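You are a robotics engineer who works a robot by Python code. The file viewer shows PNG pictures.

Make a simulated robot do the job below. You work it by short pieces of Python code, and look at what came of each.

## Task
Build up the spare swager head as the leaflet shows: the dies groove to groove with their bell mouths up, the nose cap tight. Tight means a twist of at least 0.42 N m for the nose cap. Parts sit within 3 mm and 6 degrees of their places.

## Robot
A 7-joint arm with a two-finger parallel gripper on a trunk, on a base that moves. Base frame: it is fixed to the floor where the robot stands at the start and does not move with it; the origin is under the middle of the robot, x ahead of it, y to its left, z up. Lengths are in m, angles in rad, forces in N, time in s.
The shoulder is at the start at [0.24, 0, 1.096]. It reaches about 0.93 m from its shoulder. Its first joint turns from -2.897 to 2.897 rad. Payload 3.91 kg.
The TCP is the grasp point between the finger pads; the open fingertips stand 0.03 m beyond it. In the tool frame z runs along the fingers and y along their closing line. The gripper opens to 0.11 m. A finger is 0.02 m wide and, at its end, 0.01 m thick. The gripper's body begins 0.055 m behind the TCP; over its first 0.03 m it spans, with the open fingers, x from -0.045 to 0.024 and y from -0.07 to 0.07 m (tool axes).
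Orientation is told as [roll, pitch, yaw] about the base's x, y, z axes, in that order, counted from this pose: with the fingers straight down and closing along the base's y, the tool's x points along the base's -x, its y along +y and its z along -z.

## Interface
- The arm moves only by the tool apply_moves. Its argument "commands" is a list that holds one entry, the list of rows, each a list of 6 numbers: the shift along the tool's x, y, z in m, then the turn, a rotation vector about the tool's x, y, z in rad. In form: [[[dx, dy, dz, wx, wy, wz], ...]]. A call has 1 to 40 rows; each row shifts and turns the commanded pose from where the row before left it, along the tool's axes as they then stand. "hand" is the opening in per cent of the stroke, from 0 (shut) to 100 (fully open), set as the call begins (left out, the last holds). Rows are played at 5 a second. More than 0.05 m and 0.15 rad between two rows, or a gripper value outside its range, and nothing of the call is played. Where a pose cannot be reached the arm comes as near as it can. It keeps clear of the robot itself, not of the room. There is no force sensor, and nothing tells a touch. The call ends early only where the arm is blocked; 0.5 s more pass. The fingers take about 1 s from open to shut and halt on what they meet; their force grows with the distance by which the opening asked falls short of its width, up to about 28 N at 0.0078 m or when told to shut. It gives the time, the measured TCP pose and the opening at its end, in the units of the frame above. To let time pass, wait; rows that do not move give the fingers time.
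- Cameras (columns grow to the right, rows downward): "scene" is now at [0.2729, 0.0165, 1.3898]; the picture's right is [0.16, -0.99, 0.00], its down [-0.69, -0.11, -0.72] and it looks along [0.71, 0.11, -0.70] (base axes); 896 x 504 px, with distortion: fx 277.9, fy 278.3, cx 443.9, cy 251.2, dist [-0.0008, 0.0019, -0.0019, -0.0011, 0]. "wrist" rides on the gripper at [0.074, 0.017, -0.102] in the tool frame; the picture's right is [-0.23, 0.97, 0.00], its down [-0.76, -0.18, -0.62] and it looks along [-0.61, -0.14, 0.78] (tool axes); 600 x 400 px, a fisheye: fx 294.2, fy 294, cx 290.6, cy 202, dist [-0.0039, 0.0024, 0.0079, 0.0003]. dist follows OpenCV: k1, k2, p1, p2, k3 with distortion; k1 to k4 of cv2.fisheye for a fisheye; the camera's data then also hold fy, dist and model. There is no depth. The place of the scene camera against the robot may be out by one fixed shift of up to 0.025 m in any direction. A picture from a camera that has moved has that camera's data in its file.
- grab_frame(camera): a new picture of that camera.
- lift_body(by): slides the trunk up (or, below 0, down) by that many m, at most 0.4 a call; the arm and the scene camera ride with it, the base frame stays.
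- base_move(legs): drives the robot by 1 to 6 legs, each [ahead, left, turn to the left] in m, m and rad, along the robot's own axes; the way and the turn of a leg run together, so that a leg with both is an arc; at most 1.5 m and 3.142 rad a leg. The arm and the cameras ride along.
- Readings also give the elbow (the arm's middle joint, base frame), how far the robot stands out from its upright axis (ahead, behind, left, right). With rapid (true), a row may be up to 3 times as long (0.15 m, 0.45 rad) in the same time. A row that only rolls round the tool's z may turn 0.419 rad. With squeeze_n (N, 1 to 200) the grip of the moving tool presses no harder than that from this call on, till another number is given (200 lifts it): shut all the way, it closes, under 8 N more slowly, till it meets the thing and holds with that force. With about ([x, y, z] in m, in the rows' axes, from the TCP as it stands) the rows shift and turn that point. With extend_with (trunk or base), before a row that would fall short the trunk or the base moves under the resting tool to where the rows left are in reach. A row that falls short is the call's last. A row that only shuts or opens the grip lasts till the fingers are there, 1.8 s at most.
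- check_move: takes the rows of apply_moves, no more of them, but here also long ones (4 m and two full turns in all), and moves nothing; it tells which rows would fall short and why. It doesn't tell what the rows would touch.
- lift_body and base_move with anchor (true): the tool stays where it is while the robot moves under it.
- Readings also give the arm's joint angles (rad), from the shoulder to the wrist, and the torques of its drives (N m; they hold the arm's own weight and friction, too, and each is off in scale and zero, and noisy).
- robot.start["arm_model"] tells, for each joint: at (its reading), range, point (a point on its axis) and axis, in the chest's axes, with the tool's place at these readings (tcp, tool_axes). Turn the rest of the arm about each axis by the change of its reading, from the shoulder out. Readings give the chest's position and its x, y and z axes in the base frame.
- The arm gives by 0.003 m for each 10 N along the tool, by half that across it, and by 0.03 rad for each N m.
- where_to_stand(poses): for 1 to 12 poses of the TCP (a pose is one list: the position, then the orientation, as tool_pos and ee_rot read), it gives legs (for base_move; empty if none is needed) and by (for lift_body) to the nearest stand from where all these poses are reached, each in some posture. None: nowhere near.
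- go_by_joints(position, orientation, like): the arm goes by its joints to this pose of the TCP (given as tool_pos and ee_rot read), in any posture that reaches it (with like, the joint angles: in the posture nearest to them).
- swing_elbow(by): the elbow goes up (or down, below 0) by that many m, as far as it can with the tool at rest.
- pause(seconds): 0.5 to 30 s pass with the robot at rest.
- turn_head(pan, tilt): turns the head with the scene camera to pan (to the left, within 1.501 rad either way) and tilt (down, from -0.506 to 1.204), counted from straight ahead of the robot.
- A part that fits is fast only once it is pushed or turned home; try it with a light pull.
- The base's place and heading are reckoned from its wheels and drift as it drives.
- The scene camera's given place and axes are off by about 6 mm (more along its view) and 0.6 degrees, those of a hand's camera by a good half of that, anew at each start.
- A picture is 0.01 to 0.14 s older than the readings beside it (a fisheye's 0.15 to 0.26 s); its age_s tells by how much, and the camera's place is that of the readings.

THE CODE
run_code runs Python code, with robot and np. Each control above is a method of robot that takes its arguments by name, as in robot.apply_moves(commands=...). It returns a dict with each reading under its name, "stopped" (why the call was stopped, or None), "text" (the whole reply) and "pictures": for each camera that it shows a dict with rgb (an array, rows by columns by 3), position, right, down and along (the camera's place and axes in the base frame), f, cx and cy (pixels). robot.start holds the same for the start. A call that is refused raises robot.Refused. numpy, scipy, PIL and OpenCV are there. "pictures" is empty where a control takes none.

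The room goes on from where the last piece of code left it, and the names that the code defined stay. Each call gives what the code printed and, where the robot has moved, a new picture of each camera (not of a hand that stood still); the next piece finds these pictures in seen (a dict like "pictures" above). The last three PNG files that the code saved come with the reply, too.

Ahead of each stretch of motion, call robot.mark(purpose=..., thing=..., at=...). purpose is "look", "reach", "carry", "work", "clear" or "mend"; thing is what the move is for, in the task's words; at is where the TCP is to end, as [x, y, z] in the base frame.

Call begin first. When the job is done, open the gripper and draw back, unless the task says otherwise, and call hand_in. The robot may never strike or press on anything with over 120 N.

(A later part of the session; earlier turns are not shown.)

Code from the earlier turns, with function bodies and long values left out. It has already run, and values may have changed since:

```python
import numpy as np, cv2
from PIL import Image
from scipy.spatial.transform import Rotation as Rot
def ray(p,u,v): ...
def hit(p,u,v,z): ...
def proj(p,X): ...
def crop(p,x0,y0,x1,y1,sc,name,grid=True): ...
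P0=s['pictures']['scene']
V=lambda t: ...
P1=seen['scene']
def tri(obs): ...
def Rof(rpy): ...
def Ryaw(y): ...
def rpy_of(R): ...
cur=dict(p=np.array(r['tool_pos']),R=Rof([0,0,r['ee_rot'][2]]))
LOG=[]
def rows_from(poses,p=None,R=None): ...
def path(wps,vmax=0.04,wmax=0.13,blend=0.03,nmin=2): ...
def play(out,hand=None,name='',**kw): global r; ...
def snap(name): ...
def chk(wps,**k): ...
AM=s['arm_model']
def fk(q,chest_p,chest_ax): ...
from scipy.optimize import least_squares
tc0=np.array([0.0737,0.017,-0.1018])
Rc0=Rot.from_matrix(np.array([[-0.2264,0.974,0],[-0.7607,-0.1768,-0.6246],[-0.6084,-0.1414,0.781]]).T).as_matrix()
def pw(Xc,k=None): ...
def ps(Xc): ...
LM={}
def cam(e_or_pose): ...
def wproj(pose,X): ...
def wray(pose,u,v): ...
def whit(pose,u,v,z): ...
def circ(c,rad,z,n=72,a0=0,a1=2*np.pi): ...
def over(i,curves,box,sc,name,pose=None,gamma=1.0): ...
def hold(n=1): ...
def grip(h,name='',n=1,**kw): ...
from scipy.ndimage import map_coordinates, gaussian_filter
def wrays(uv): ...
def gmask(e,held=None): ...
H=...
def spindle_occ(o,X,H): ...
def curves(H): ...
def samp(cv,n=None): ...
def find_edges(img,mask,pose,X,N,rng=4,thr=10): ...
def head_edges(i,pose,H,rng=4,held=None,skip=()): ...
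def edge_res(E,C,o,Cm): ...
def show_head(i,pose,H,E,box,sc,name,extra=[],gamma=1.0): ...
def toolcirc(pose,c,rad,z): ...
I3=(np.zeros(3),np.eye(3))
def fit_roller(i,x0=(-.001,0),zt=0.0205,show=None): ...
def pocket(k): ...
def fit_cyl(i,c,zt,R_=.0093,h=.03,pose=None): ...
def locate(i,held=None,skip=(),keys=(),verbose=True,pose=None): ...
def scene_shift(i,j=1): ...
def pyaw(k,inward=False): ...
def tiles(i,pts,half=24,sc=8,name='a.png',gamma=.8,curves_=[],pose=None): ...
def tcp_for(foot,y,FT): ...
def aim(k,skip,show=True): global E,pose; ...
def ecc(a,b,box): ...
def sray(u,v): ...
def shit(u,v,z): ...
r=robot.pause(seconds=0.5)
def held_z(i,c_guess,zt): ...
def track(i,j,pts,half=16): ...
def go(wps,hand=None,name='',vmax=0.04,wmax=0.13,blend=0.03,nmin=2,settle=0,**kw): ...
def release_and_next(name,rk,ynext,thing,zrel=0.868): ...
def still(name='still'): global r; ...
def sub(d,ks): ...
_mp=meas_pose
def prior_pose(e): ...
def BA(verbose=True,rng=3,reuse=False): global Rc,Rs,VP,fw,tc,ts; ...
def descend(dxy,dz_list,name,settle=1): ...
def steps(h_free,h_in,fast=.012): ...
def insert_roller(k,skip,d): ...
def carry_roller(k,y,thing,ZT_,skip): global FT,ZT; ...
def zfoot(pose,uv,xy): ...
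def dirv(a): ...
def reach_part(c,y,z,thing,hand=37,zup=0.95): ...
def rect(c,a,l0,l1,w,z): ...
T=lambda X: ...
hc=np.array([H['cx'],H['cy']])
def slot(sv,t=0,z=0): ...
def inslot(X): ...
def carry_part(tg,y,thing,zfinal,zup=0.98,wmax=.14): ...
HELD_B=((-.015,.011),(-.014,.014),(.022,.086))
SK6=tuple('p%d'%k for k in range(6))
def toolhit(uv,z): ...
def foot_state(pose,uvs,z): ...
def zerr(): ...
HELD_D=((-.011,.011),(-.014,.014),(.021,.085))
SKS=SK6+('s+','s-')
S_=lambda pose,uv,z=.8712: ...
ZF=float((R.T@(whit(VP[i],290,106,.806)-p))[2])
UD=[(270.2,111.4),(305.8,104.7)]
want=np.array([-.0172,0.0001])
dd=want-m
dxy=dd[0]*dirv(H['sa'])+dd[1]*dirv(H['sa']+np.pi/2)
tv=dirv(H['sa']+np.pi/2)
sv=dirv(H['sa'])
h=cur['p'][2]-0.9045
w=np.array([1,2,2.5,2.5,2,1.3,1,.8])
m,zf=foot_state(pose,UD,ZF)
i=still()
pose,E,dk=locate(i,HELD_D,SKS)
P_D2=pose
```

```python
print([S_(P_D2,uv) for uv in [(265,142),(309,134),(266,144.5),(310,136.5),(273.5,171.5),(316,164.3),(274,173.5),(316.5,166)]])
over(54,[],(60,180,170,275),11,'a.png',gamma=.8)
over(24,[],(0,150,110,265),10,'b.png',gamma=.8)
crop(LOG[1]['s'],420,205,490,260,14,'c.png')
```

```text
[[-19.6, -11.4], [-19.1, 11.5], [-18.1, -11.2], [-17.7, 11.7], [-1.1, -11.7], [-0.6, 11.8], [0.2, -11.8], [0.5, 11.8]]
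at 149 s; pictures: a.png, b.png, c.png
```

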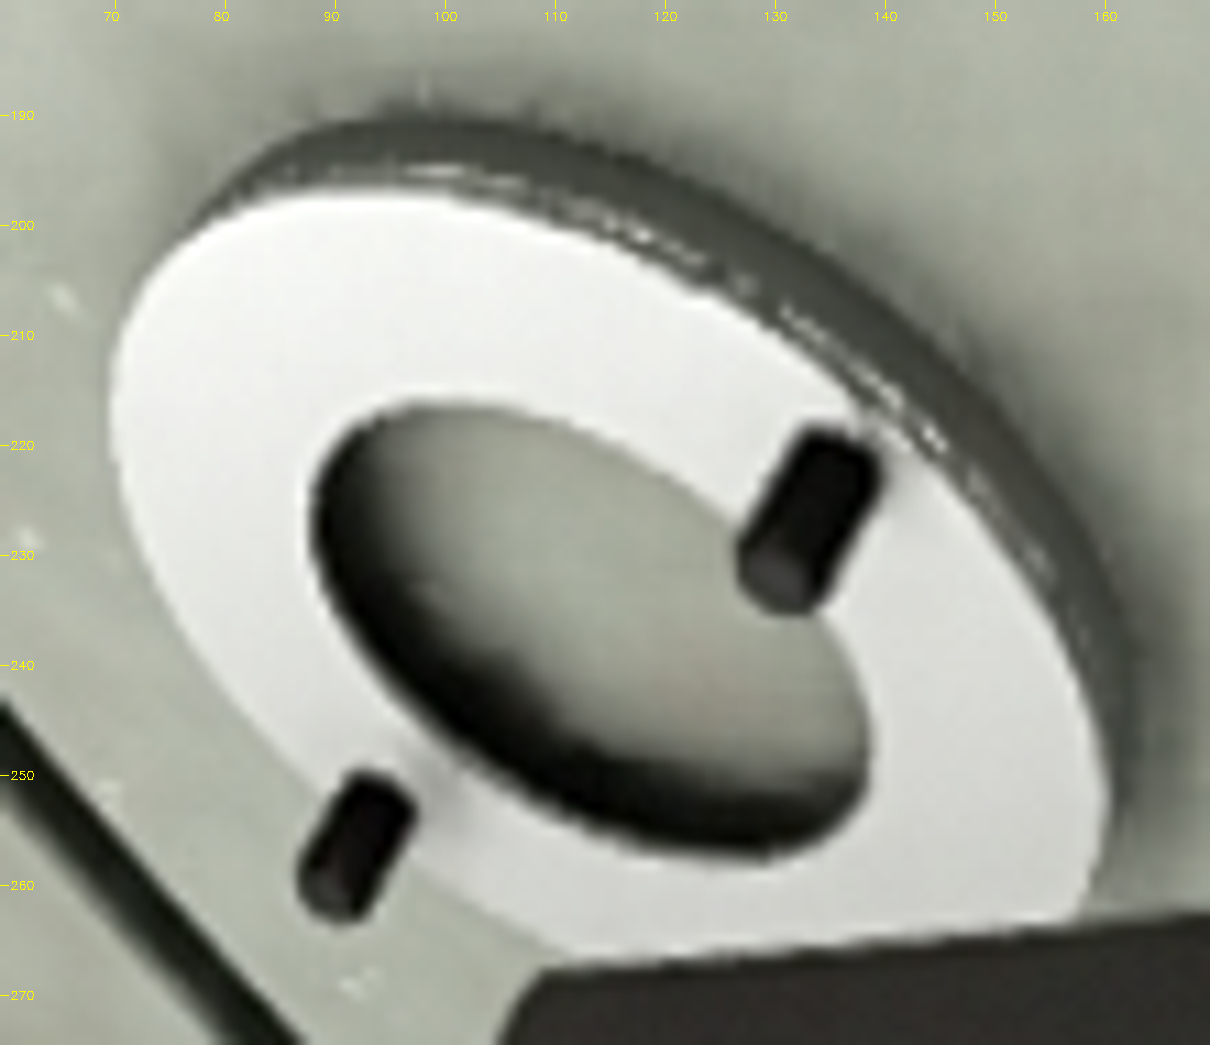

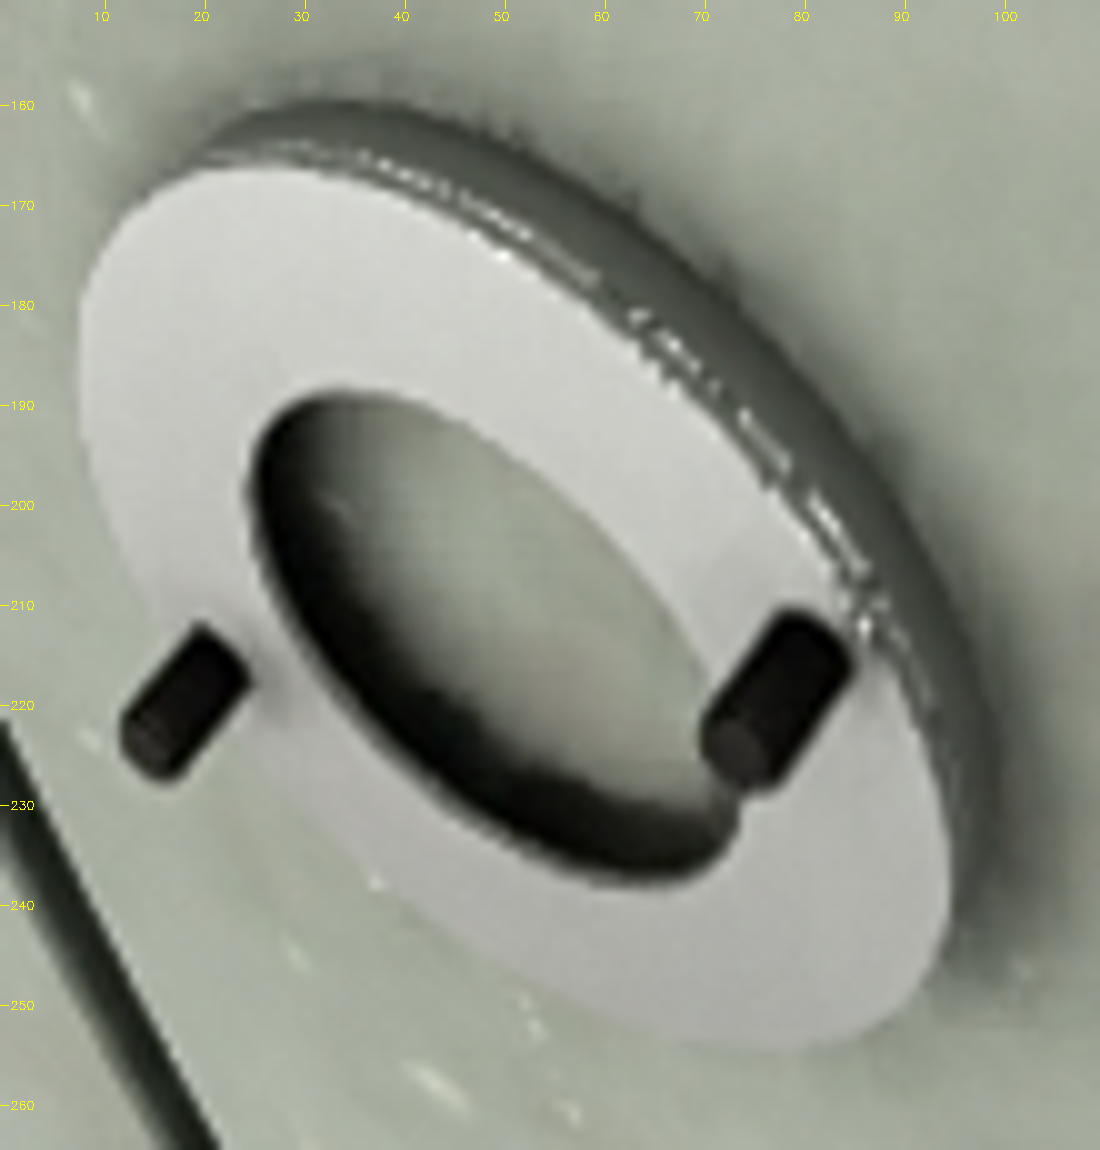

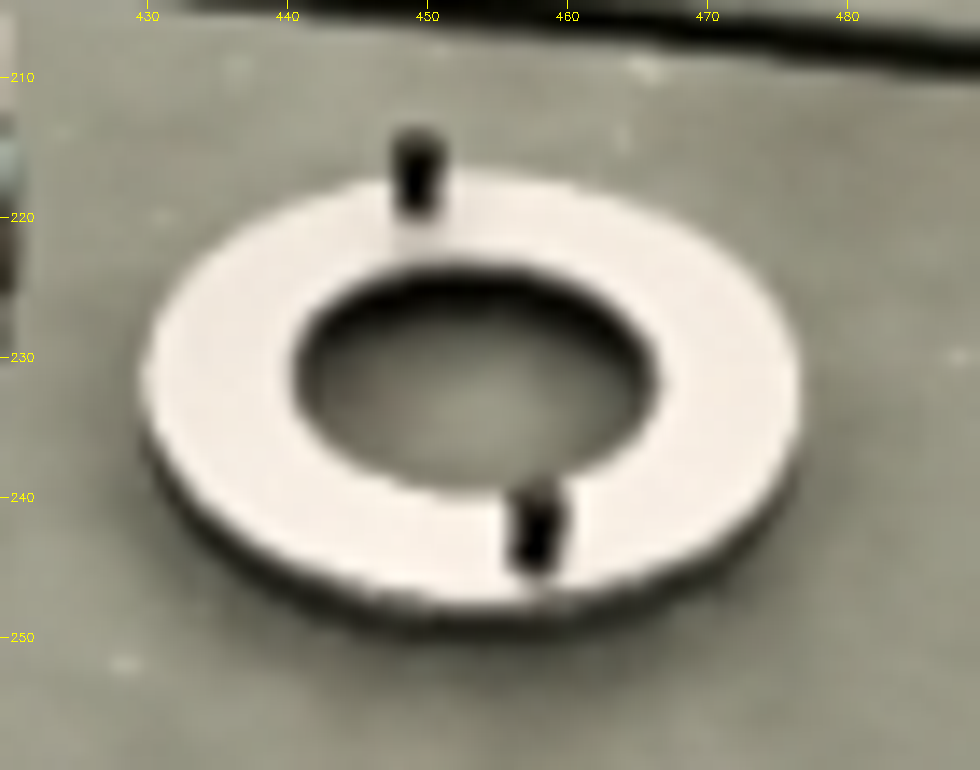

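```python
over(72,[],(515,145,600,250),11,'a.png',gamma=.6)
over(51,[],(5,228,90,310),12,'b.png',gamma=.6)
over(21,[],(0,88,70,222),8,'c.png',gamma=.6)
```

```text
at 149 s; pictures: a.png, b.png, c.png
```

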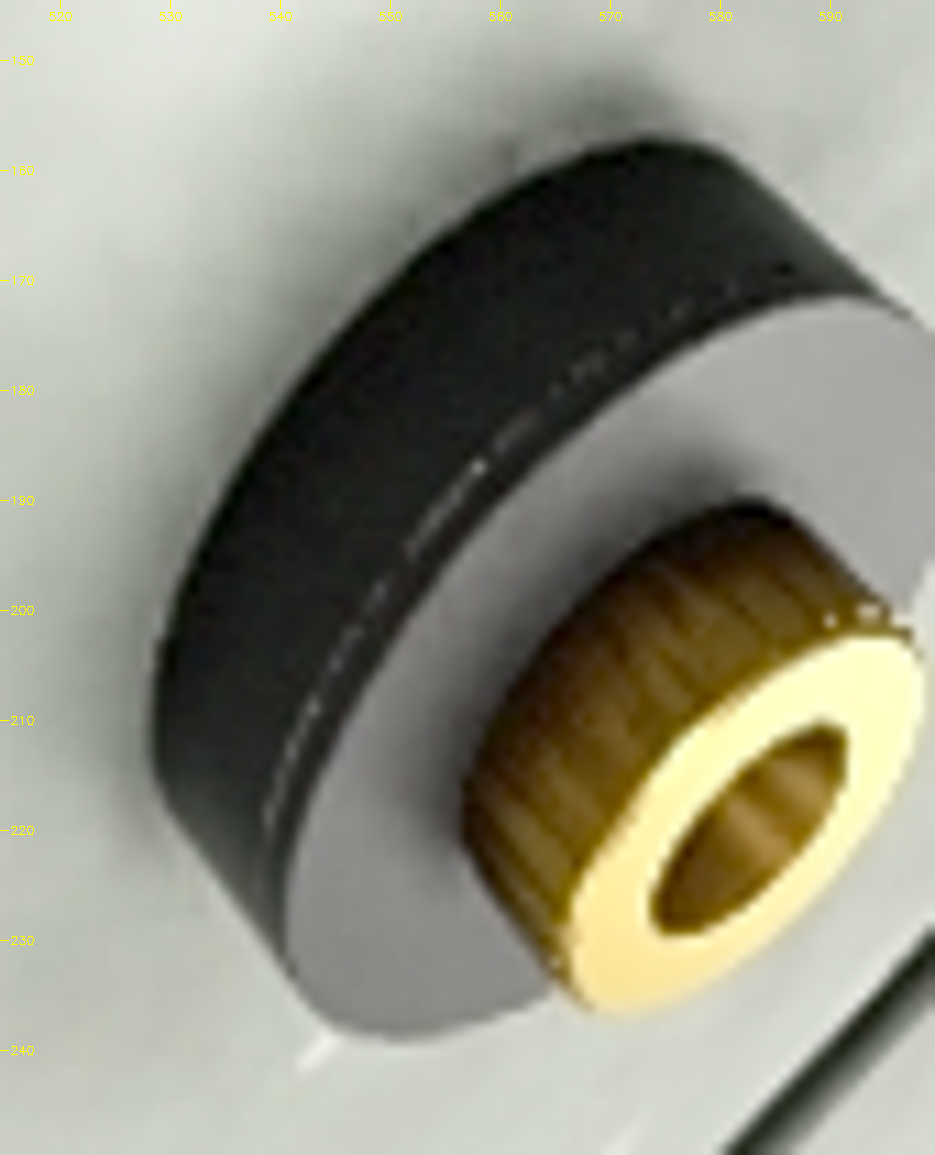

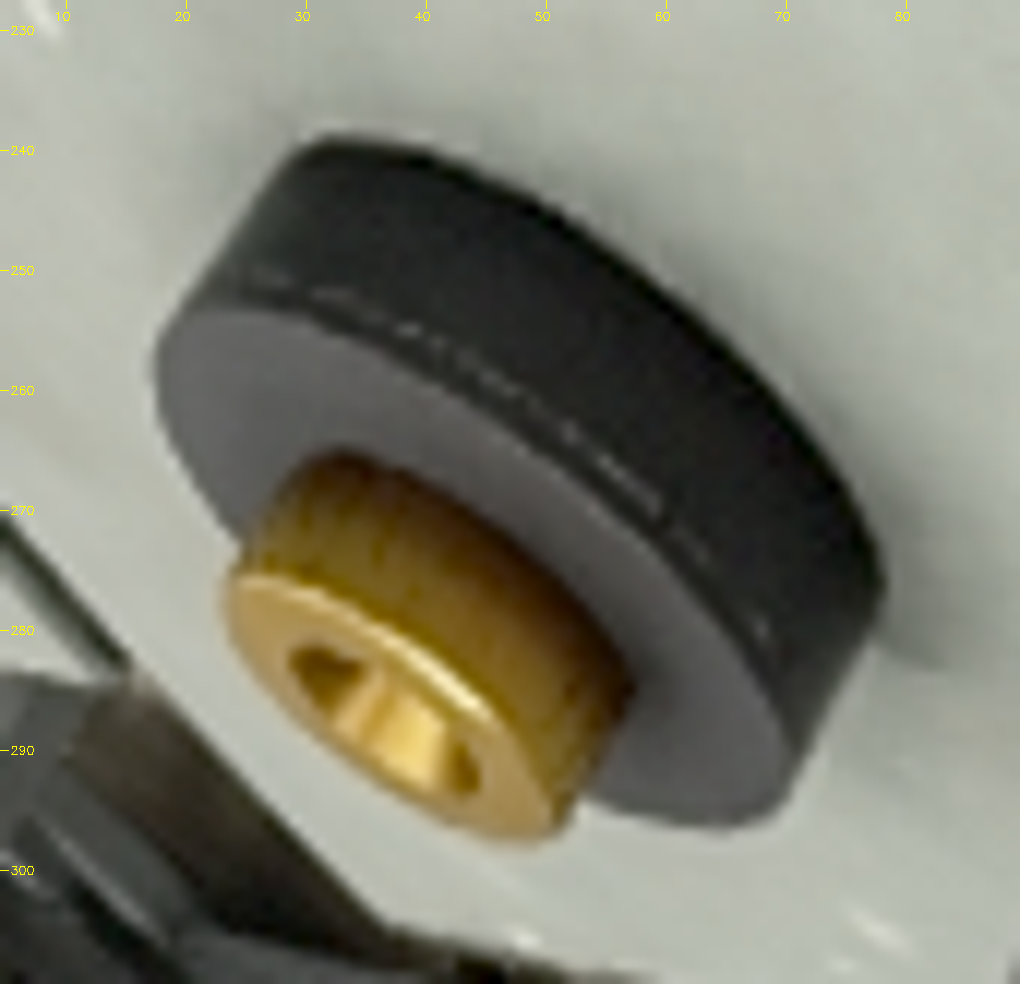

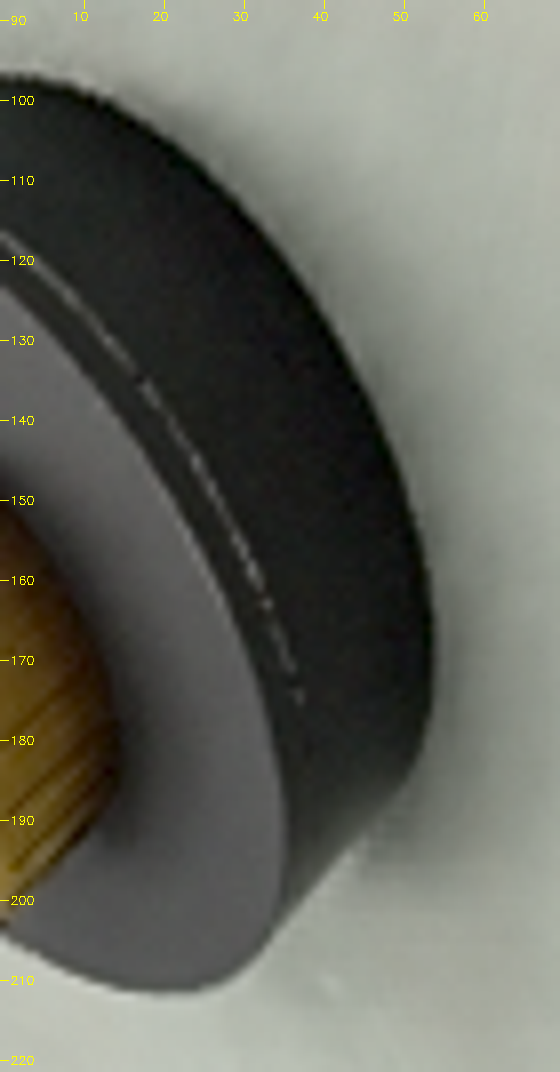

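```python
P54=locate(54,HELD_B,SK6,verbose=False)[0]; P24=VP[24]
def tri2(rays):
    A=np.zeros((3,3)); b=np.zeros(3)
    for o,d in rays: M=np.eye(3)-np.outer(d,d); A+=M; b+=M@o
    X=np.linalg.solve(A,b); return X.round(4),[round(float(np.linalg.norm(np.cross(X-o,d)))*1e3,1) for o,d in rays]
print('near post top',tri2([wray(P54,130.3,232.3),wray(P24,73.3,225.2),sray(458,239.7)]))
print('far post top',tri2([wray(P54,89.7,260.7),wray(P24,14.8,224.2),sray(449.3,214.8)]))
print('near post base',tri2([wray(P54,135.7,221.7),wray(P24,80.8,214.3),sray(457.6,244.6)]))
print('far post base',tri2([wray(P54,94.2,252.3),wray(P24,21.8,215.2),sray(449.3,219.5)]))
def fitcirc(obs,x0):
    # obs: list of (rayfun,[uv]); fits cx,cy,z,R
    rays=[rf(*uv) for rf,uvs in obs for uv in uvs]
    def f(x): return [ (np.linalg.norm((o+d*(x[2]-o[2])/d[2])[:2]-x[:2])-x[3])*1e3 for o,d in rays]
    S=least_squares(f,x0,x_scale=1e-3); return S.x.round(4),np.abs(S.fun).max().round(1)
w54=lambda u,v:wray(P54,u,v); w24=lambda u,v:wray(P24,u,v)
print('ring outer',fitcirc([(w54,[(69.6,215),(73,204.5),(90,196.6),(110,200),(130,211.5),(150,230),(160.3,252),(80,241),(104,262.5)]),(w24,[(7.4,185),(12,171),(25,166.2),(50,175.5),(70,191),(90,219),(94.7,238),(80,254.3),(60,251.5),(12,204)]),(sray,[(429.6,231.5),(476.6,232),(454,247.2),(453,216.6)])],[1.09,.29,.815,.075]))
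print('ring inner',fitcirc([(w54,[(87.6,226),(100,216),(120,222),(138.7,248),(127,258.2),(110,253.5),(95,242)]),(w24,[(24.4,198),(35,188.4),(55,196.5),(64,238.2),(73.5,231),(40,226),(28,212)]),(sray,[(440.3,231.3),(466.5,231.6),(453,223.2),(453,239.8)])],[1.09,.29,.815,.042]))
w72=lambda u,v:wray(VP[72],u,v); w51=lambda u,v:wray(VP[51],u,v); w21=lambda u,v:wray(VP[21],u,v)
print('cap top',fitcirc([(w72,[(590,171.3),(580,173.7),(570,180),(560,189),(550,202),(543,215),(540.3,227),(544,236.5),(552,239.2),(560,237)]),(w51,[(17.4,259),(25,253.2),(40,258.5),(50,265),(60,273.5),(70.2,289),(65,296.5),(57,295.5),(21,268)]),(w21,[(0,123.5),(10,135),(20,149),(30,168),(35.4,191),(32,206),(20,211.7),(5,207.5)])],[.86,.3,.83,.048]))
print('cap foot',fitcirc([(w72,[(574,157),(565,159.2),(555,165.5),(545,174.5),(535,188),(529,204),(528.3,212)]),(w51,[(33,238.5),(40,239.6),(50,244.3),(60,251),(70,260.5),(78.3,275)]),(w21,[(2,96.8),(20,104),(30,113.3),(40,127),(50,148),(53.7,168),(52,181)])],[.86,.3,.80,.05]))
print('knob top',fitcirc([(w72,[(593,202.2),(585,204.5),(575,212.5),(568,223),(566.3,230),(571,236.8),(580,234),(590,225),(597,213),(598.6,205)]),(w51,[(23.3,277.5),(27,275.7),(35,279.3),(43,286),(50,294),(48,297.7),(40,295),(30,288),(25,283)])],[.86,.3,.85,.025]))
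print('knob base',fitcirc([(w72,[(582,189.7),(575,192.5),(567,199.5),(560,208),(556.4,218)]),(w51,[(33,265),(40,267.5),(47,272.5),(53,278.5),(57.5,285)]),(w21,[(0,145),(8,160),(14,178),(13.5,186)])],[.86,.3,.83,.025]))
print('bore',fitcirc([(w72,[(590,210.4),(583,213.5),(576,221.5),(573.6,227),(576.5,229.6),(584,225.5),(590,218),(591.5,213)]),(w51,[(28.5,282.5),(31,281.2),(38,284.5),(44.5,291.5),(42,293.7),(34,289.5)])],[.86,.3,.85,.013]))
```

```text
near post top (array([1.1059, 0.2612, 0.8311]), [0.2, 0.3, 0.5])
far post top (array([1.0761, 0.3833, 0.8299]), [0.2, 0.3, 0.2])
near post base (array([1.1056, 0.2615, 0.8117]), [0.4, 0.2, 0.2])
far post base (array([1.0765, 0.3827, 0.8121]), [0.9, 0.3, 0.7])
ring outer (array([1.0905, 0.3226, 0.8118, 0.0738]), np.float64(2.2))
ring inner (array([1.0914, 0.3223, 0.8114, 0.0416]), np.float64(1.9))
cap top (array([0.841 , 0.3163, 0.8243, 0.0484]), np.float64(1.9))
cap foot (array([0.8413, 0.3158, 0.7972, 0.0474]), np.float64(1.0))
knob top (array([0.8421, 0.3155, 0.8449, 0.0249]), np.float64(3.3))
knob base (array([0.8424, 0.3154, 0.8267, 0.0266]), np.float64(3.1))
bore (array([0.8419, 0.3153, 0.8455, 0.0138]), np.float64(1.3))
at 149 s; pictures: none, as the robot has not moved
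```

```python
a1=crop(dict(rgb=(255*(P1['rgb']/255.)**.5).astype(np.uint8)),335,285,385,345,12,'/tmp/t.png',False)
a0=crop(dict(rgb=(255*(P0['rgb']/255.)**.5).astype(np.uint8)),325,285,375,345,12,'/tmp/t.png',False)
Image.fromarray(np.hstack([a0,a1])).save('a.png')
def boxc(xs,ys,zs): return [np.array([[x,y,z] for z in np.linspace(zs[0],zs[1],8)]) for x in xs for y in ys]
over(51,boxc((.0098,),(.0203,.0303,.0353,-.0203,-.0303,-.0353),(.03,-.02))+[np.array([[.0098,y,z] for y in np.linspace(.02,.04,5)]) for z in (.03,.02,.01,0)],(190,115,410,260),6,'b.png',pose=I3,gamma=.6)
over(0,[],(100,105,480,270),3,'c.png',pose=I3,gamma=.45)
```

```text
at 149 s; pictures: a.png, b.png, c.png
```

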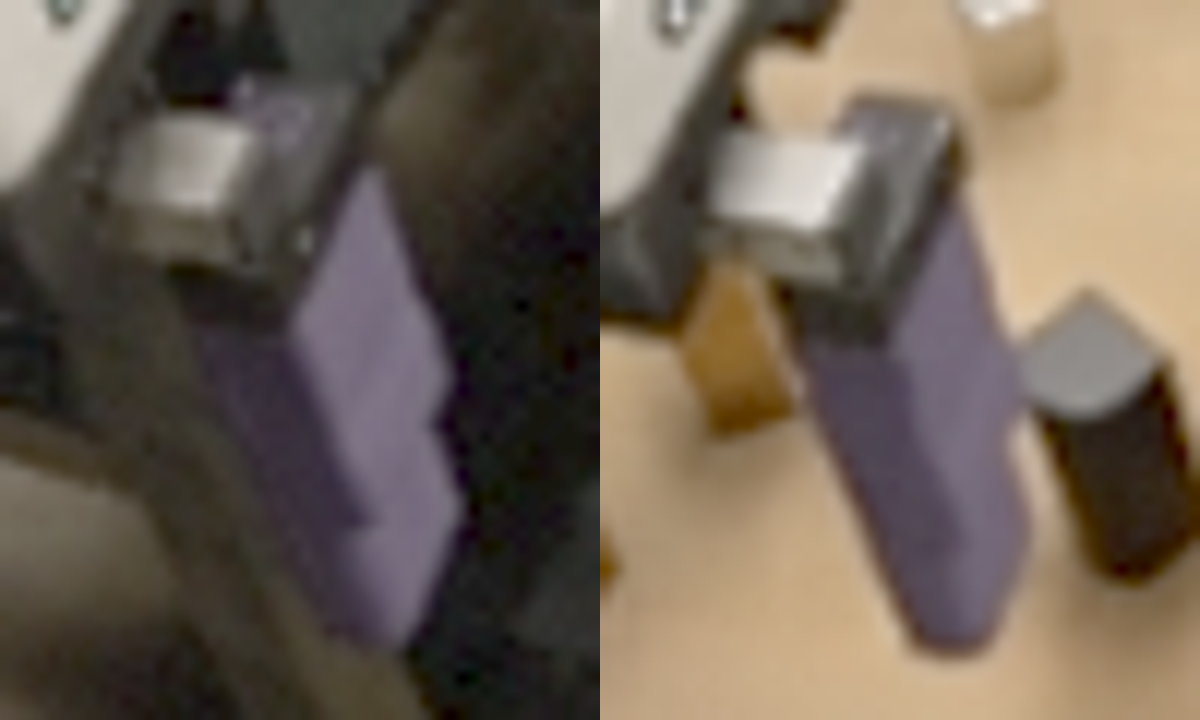

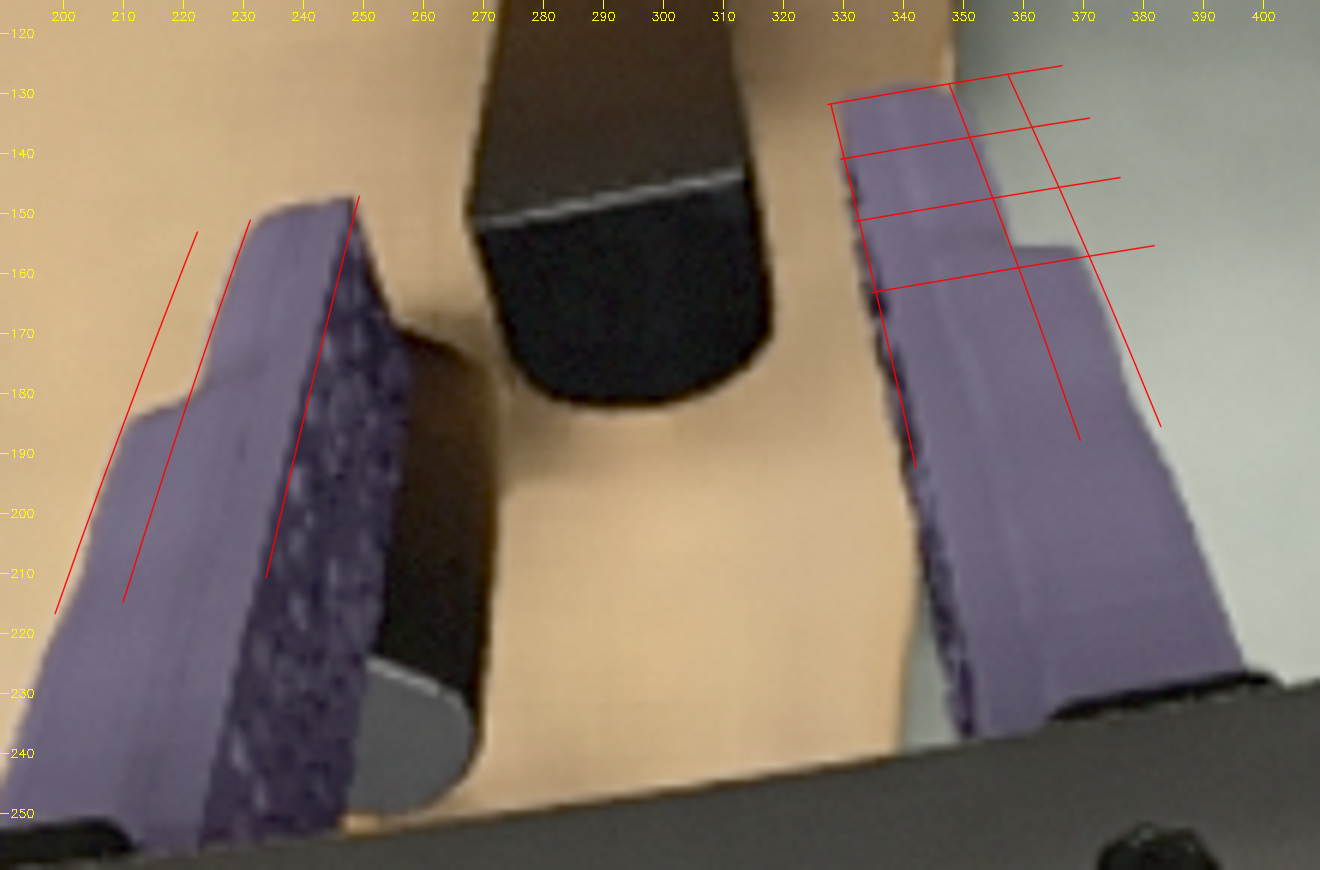

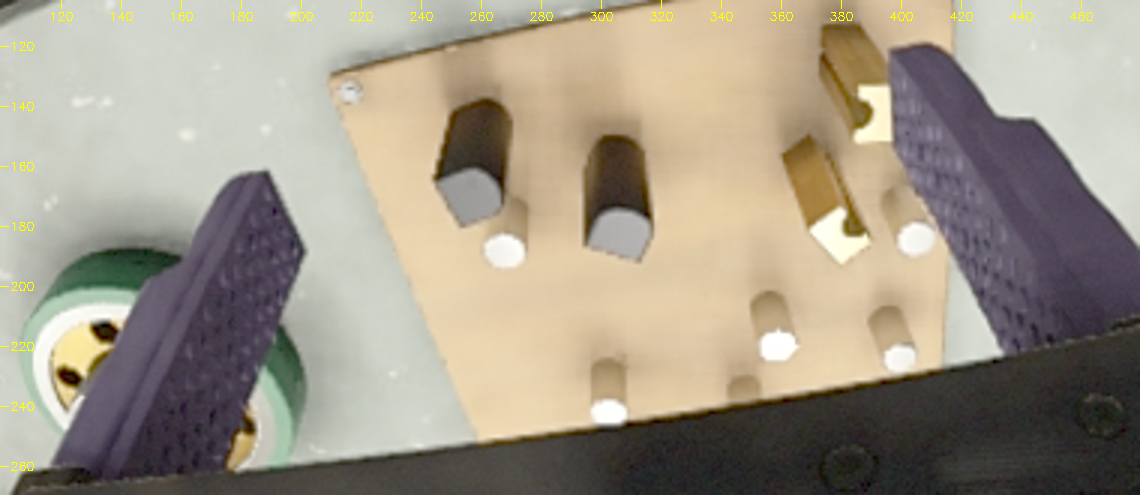

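```python
RC=np.array([1.0910,0.3222]); ap=np.arctan2(0.3830-0.2613,1.0763-1.1058); yr=ap-np.pi/2+2*np.pi; print(np.degrees(yr))
print(robot.where_to_stand(poses=[[0.8415,0.3156,0.86,0,0,-0.3],[1.091,0.322,0.845,0,0,0.24],[1.215,0.022,0.9,0,0,0]])['text'])
CO=np.array([-.0015,0.0007,0])
tg=np.r_[RC,0.8455]-CO
wp=[(np.r_[cur['p'][:2],0.95],cur['yaw']),([1.13,0.15,0.94],(cur['yaw']+yr)/2),(np.r_[tg[:2],0.91],yr),(tg+[0,0,.022],yr)]
print(chk(wp+[(tg,yr)]))
```

```text
373.62564738971196
legs: [[0.15, 0.075, 0.0]]
by: 0.0
every row is in reach
at 149 s; pictures: scene, wrist
```

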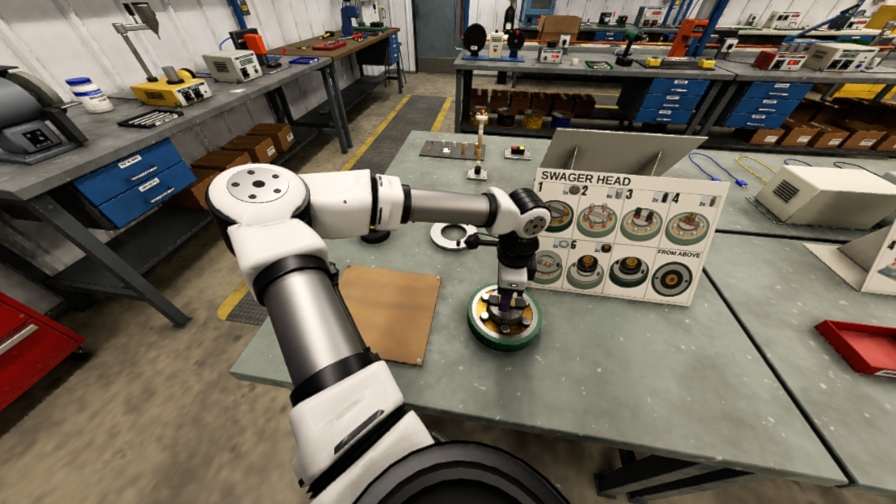

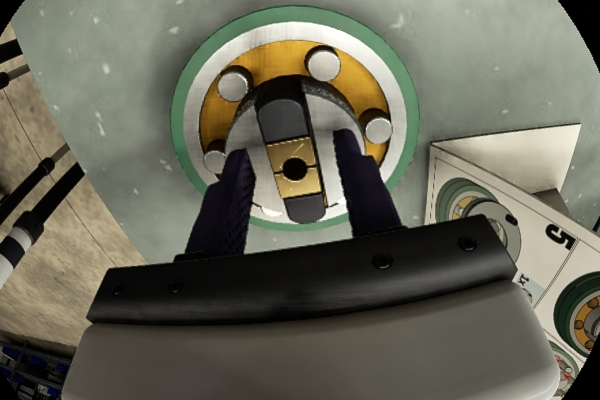

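```python
def chk_pose(p,y):
    return robot.check_move(commands=[rows_from([(np.r_[cur['p'][:2],0.95],cur['R']),(np.r_[p[:2],0.95],Ryaw(y)),(np.array(p),Ryaw(y))])])['text']
for z in (0.85,0.86): print(z,chk_pose([0.8415,0.3156,z],5.9))
print(chk_pose([0.8415,0.30,.86],5.9))
A_=np.array(AM['point']); print(np.linalg.norm(A_[3]-A_[1]),np.linalg.norm(A_[5]-A_[3]),np.linalg.norm(np.array([0.8415,0.3156,.86+.205])-[1.10,-0.381,1.097]),np.linalg.norm(np.array([1.091,0.322,.845+.205])-[1.10,-0.381,1.097]))
```

```text
0.85 would fall short: row 2, 3 (row 2: the arm is stretched; short by 0.027 m and 0.017 rad; no clear posture reaches the last pose from here; it does with the base 0.1 m ahead and 0.0 to the left; it does with the tool turned by [0.489, 0.209, 0.0] rad about the base axes; with extend_with the robot looks for a place from which the rows are in reach)
0.86 would fall short: row 2, 3 (row 2: the arm is stretched; short by 0.027 m and 0.017 rad; no clear posture reaches the last pose from here; it does with the base 0.1 m ahead and 0.0 to the left; it does with the tool turned by [0.489, 0.209, 0.0] rad about the base axes; with extend_with the robot looks for a place from which the rows are in reach)
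would fall short: row 2, 3 (row 2: the arm is stretched; short by 0.01 m and 0.0 rad; no clear posture reaches the last pose from here; it does with the base 0.1 m ahead and 0.0 to the left; it does with the tool turned by [0.192, 0.489, 0.0] rad about the base axes; with extend_with the robot looks for a place from which the rows are in reach)
0.3617337695045902 0.36177469507968635 0.7437054591704971 0.7046268516030312
at 149 s; pictures: scene, wrist
```

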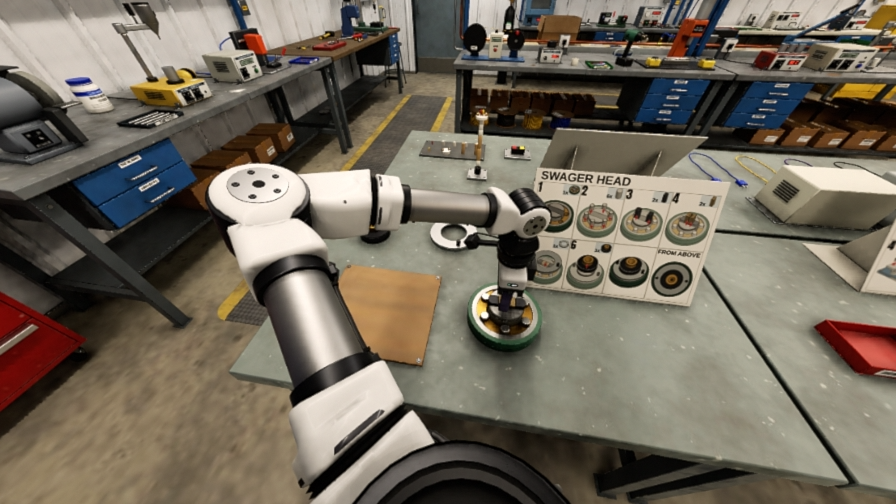

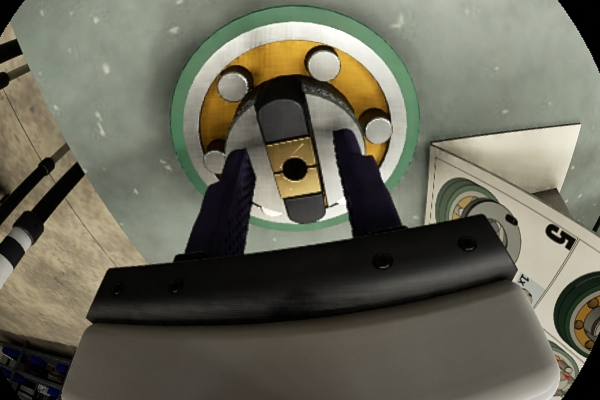

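```python
robot.mark(purpose="reach", thing="retaining ring", at=[float(RC[0]),float(RC[1]),0.8455])
go([(np.r_[cur['p'][:2],0.955],cur['yaw'])],hand=78,name='lift')
I_PRE=len(LOG)-1; r0=dict(r)
r=robot.base_move(legs=[[0.04,0.10,0.0]]); print(r['text'])
snap('base'); i=still()
```

```text
95 lift t 150.4 cmd [1.2081 0.0233 0.955 ] 6.171 err mm [-2.6  0.4  0.8] rot [-0.003, 0.003, -0.119] grip 0.086 q [-0.92, 1.913, 1.592, 2.084, 1.278, 1.389, -2.698] tq [0.08, 12.57, -7.95, -2.07, -0.04, 0.09, -0.02]
time_s: 152.1
tool_pos: [1.1129, 0.0736, 0.9557]
ee_rot: [-0.005, 0.0, -0.121]
grip_width: 0.086
joint angles: [-0.92, 1.913, 1.592, 2.084, 1.278, 1.389, -2.698]
joint torques: [-0.34, 13.49, -8.15, -2.0, -0.01, 0.08, 0.01]
elbow: [0.7872, -0.0676, 1.2138]
trunk travel left (down, up): [-0.611, 0.071]
robot x, y, heading: [0.9807, -0.5679, 1.456]
stands out: [0.713, 0.34, 0.34, 0.34]
chest position: [0.9962, -0.4305, 1.0952]
chest axes: [[0.115, 0.9934, -0.0002], [-0.9934, 0.115, -0.0002], [-0.0002, 0.0002, 1.0]]
head pan, tilt: [0.159, 0.77]
96 base t 152.1 cmd [1.2081 0.0233 0.955 ] 6.171 err mm [-95.2  50.3   0.7] rot [-0.005, 0.0, -0.121] grip 0.086 q [-0.92, 1.913, 1.592, 2.084, 1.278, 1.389, -2.698] tq [-0.34, 13.49, -8.15, -2.0, -0.01, 0.08, 0.01]
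97 still t 152.6 cmd [1.2081 0.0233 0.955 ] 6.171 err mm [-95.4  50.4   0.8] rot [-0.005, 0.001, -0.121] grip 0.086 q [-0.922, 1.913, 1.592, 2.084, 1.278, 1.389, -2.698] tq [0.04, 13.67, -7.92, -2.09, -0.07, 0.03, -0.08]
at 153 s; pictures: scene, wrist
```

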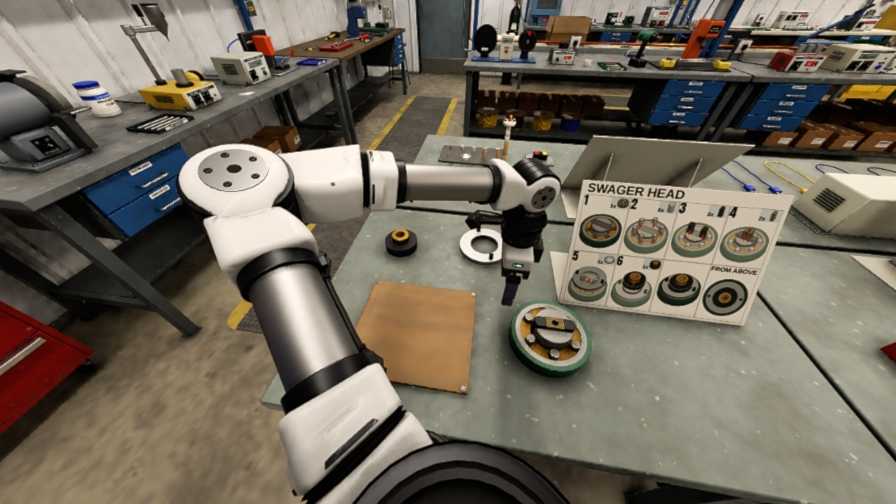

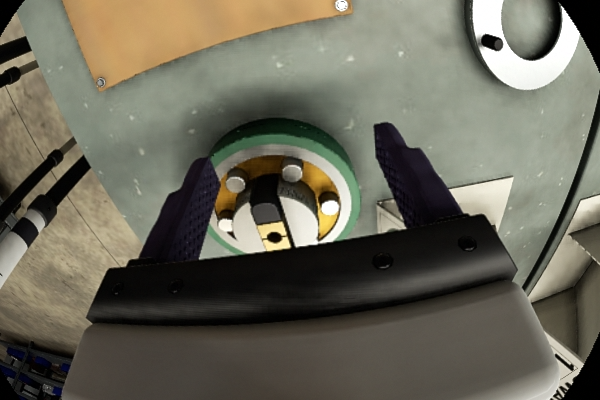

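```python
def raw_pose(e):
    r_=e['r']; w=e['w']
    p1=np.array(r_['tool_pos']); R1=Rof(r_['ee_rot'])
    p2,R2=fk(r_['joint angles'],[0.9964,-0.4297,r_['chest position'][2]],Rot.from_euler('z',1.456).as_matrix().T)
    R3=np.stack([w['right'],w['down'],w['along']],1)@Rc0.T; R3=Rot.from_matrix(R3).as_matrix(); p3=w['position']-R3@tc0
    return (p1+p2+p3)/3, Rot.from_matrix([R1,R2,R3]).mean().as_matrix()
p0,R0_=raw_pose(LOG[i]); print(p0,rpy_of(R0_))
over(i,[LM['nr'][None],LM['fr'][None],circ(hc,H['Rw'],H['zt']),circ(RC,.075,.812),circ(RC,.0415,.812),np.array([[1.1059,.2612,.831]])],(0,0,600,270),2,'a.png',pose=(p0,R0_))
tiles(i,[(101,82),(342,10),(498,45)],curves_=[LM['nr'][None],LM['fr'][None],np.array([[1.1059,.2612,.831]])],pose=(p0,R0_),name='b.png',half=16,sc=12)
```

```text
[1.11297569 0.07399367 0.95531329] [-0.00300184  0.0014368  -0.11963327]
at 153 s; pictures: a.png, t.png, b.png
```

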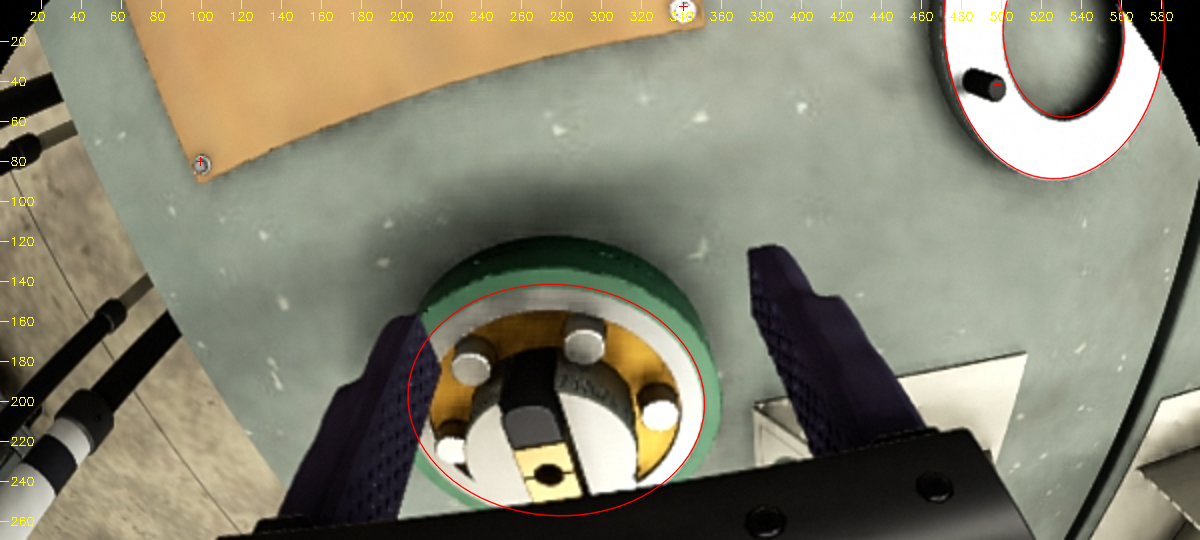

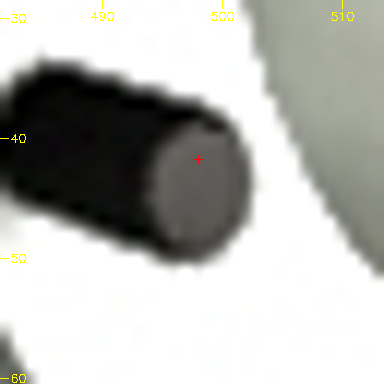

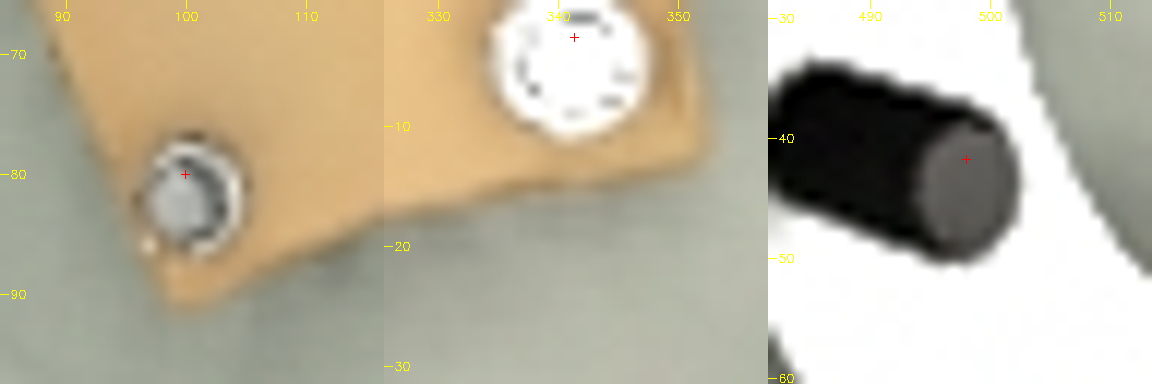

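```python
Xs=np.array([LM['nr'],LM['fr'],[1.1059,.2612,.831]]); us=np.array([(100.3,82),(341,4.8),(498,44.2)])
E_=head_edges(i,(p0+[-.0018,0,0],R0_),H,3,None,SKS)
def f(x):
    ps_=(p0+x[:3],Rot.from_rotvec(x[3:]).as_matrix()@R0_); return np.r_[(wproj(ps_,Xs)-us).ravel()/.4,edge_res(E_,curves(H),*cam(ps_))/.8,x[:2]/.005,x[2]/.001,x[3:5]/.0015,x[5]/.004]
S=least_squares(f,np.zeros(6),x_scale=1e-3,loss='soft_l1'); print((S.x*1e3).round(1),S.fun[:6].round(1))
ODO=np.array([S.x[0],S.x[1],0]); OY=S.x[5]; ptrue=p0+S.x[:3]
def meas_pose(e):
    if e['r']['time_s']<151: return _mp(e)
    p,R=raw_pose(e); Z=Rot.from_euler('z',OY).as_matrix(); return Z@(p-p0)+p0+ODO,Z@R
CO=np.array([-.0018,0.0005,0]); cur['p']=np.r_[ptrue[:2]-CO[:2],cur['p'][2]]; print(cur['p'])
COFF=CO
tg=np.r_[RC,0.8455]-CO
wp=[(np.r_[tg[:2]+[0,-.01],0.93],yr),(tg+[0,0,.025],yr)]
print(chk(wp+[(tg,yr)]))
go(wp,name='above ring'); i=still()
PP=prior_pose(LOG[i])
posts=[np.array([1.1058,.2613]),np.array([1.0763,.383])]
over(i,[circ(RC,.075,.812),circ(RC,.0415,.812)]+[circ(q,.0055,.8305) for q in posts],(130,0,470,260),4,'a.png',pose=PP)
```

```text
[-1.6  1.  -0.5 -0.3  0.5  1.2] [-1.  -0.6  0.1  0.1 -0.6 -0.2]
[1.11320254 0.07447782 0.955     ]
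every row is in reach
98 above ring t 155.1 cmd [1.0928 0.3217 0.8705] 6.521 err mm [ 2.2 -1.2  0. ] rot [0.0, 0.003, 0.232] grip 0.086 q [-0.489, 1.684, 1.831, 1.056, 1.342, 1.407, -2.45] tq [-0.56, 21.59, -7.07, -1.67, 0.03, 0.02, -0.11]
99 still t 155.6 cmd [1.0928 0.3217 0.8705] 6.521 err mm [ 2.1 -1.2  0.1] rot [0.0, 0.003, 0.232] grip 0.086 q [-0.49, 1.686, 1.831, 1.058, 1.342, 1.407, -2.45] tq [0.26, 21.75, -7.31, -1.53, -0.05, 0.05, -0.07]
at 156 s; pictures: scene, wrist, a.png
```

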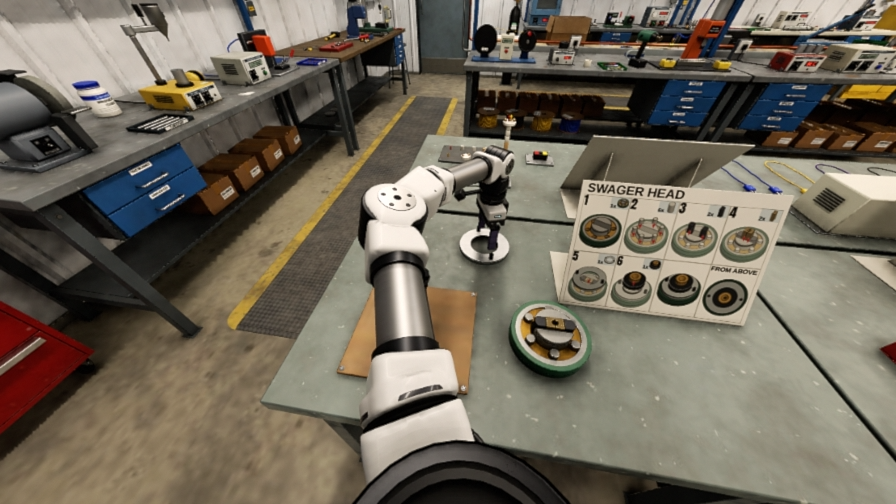

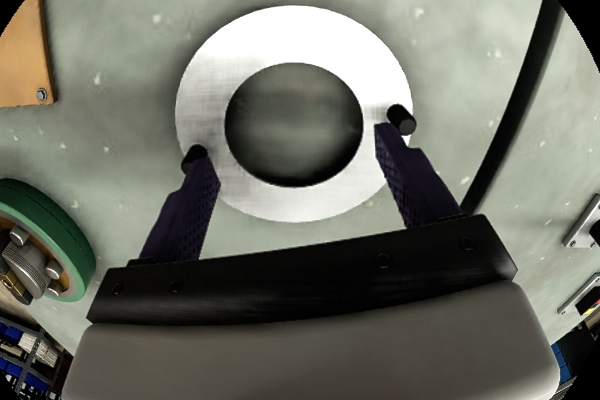

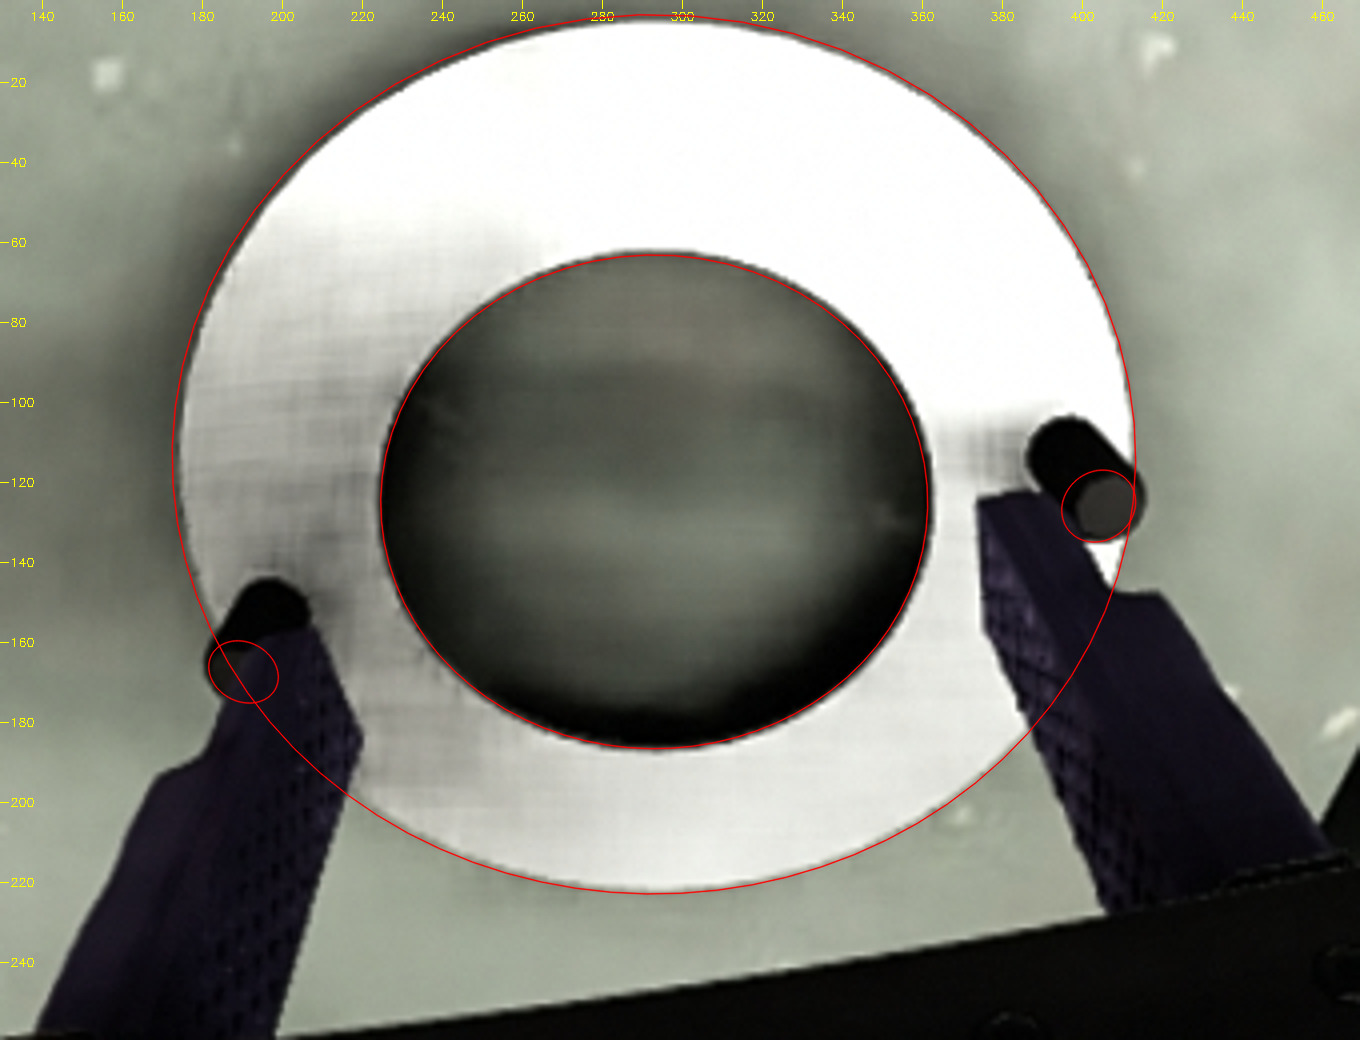

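```python
def fit_ring(i,c0,zt,Ro=.0742,Ri_=.0421,free_R=False,tilt=False,skip_in=False):
    """ring top in the tool frame"""
    e=LOG[i]; img=gaussian_filter(e['w']['rgb'].astype(float),(.5,.5,0)); m=gmask(e)
    for sg in(1,-1):
        X=np.array([[x,sg*.063+y,z] for x in(-.008,.008) for y in(-.008,.008) for z in(zt,zt-.021)]); cv2.fillConvexPoly(m,cv2.convexHull(pw((X-tc)@Rc).astype(np.int32)),1)
    x=np.r_[c0,zt,0,0,Ro,Ri_]
    def fr(x):
        Q=Rot.from_rotvec([x[3],x[4],0]).as_matrix(); return (-Q.T@x[:3],Q.T)    # tool pose in the ring's frame
    for rng in(5,3,2):
        ps_=fr(x); E={}
        for k,R_ in(('o',x[5]),('i',x[6])):
            if k=='i' and skip_in: continue
            X,N=samp(('c',np.zeros(2),R_,0.)); ed=find_edges(img,m,ps_,X,N,rng,20); E[k]=(ed,wrays(ed[:,:2]))
        sg=np.array([.01,.01,.00005 if free_R else .003,.05 if tilt else .003,.05 if tilt else .003]+[.003 if free_R else .00002]*2); x0=np.r_[c0,zt,0,0,Ro,Ri_]
        S=least_squares(lambda x:np.r_[edge_res(E,{'o':('c',np.zeros(2),x[5],0.),'i':('c',np.zeros(2),x[6],0.)},*cam(fr(x)))/.5,(x-x0)/sg],x,x_scale=1e-3,loss='cauchy'); x=S.x
    print('ring in tool',(x*1e3).round(2),'n',{k:len(v[0]) for k,v in E.items()},'med',np.median(np.abs(S.fun*.5)).round(2))
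    return x
xr=fit_ring(i,(0,0),PP[0][2]-.812,free_R=True); RO,RI=xr[5:7]
print([ (toolhit(uv,xr[2]-dz)*1e3).round(1) for uv,dz in [((396.7,113.7),0),((406.5,126),.019),((197.3,152),0),((189,166.5),.019)]])
```

```text
ring in tool [ 0.64  1.04 58.72 -0.55 -1.82 73.96 42.19] n {'o': 83, 'i': 63} med 0.1
[array([ 0.6, 64.8, 58.7]), array([ 1.1, 64.5, 39.7]), array([  0.7, -62.5,  58.7]), array([  1.5, -62.2,  39.7])]
at 156 s; pictures: none, as the robot has not moved
```

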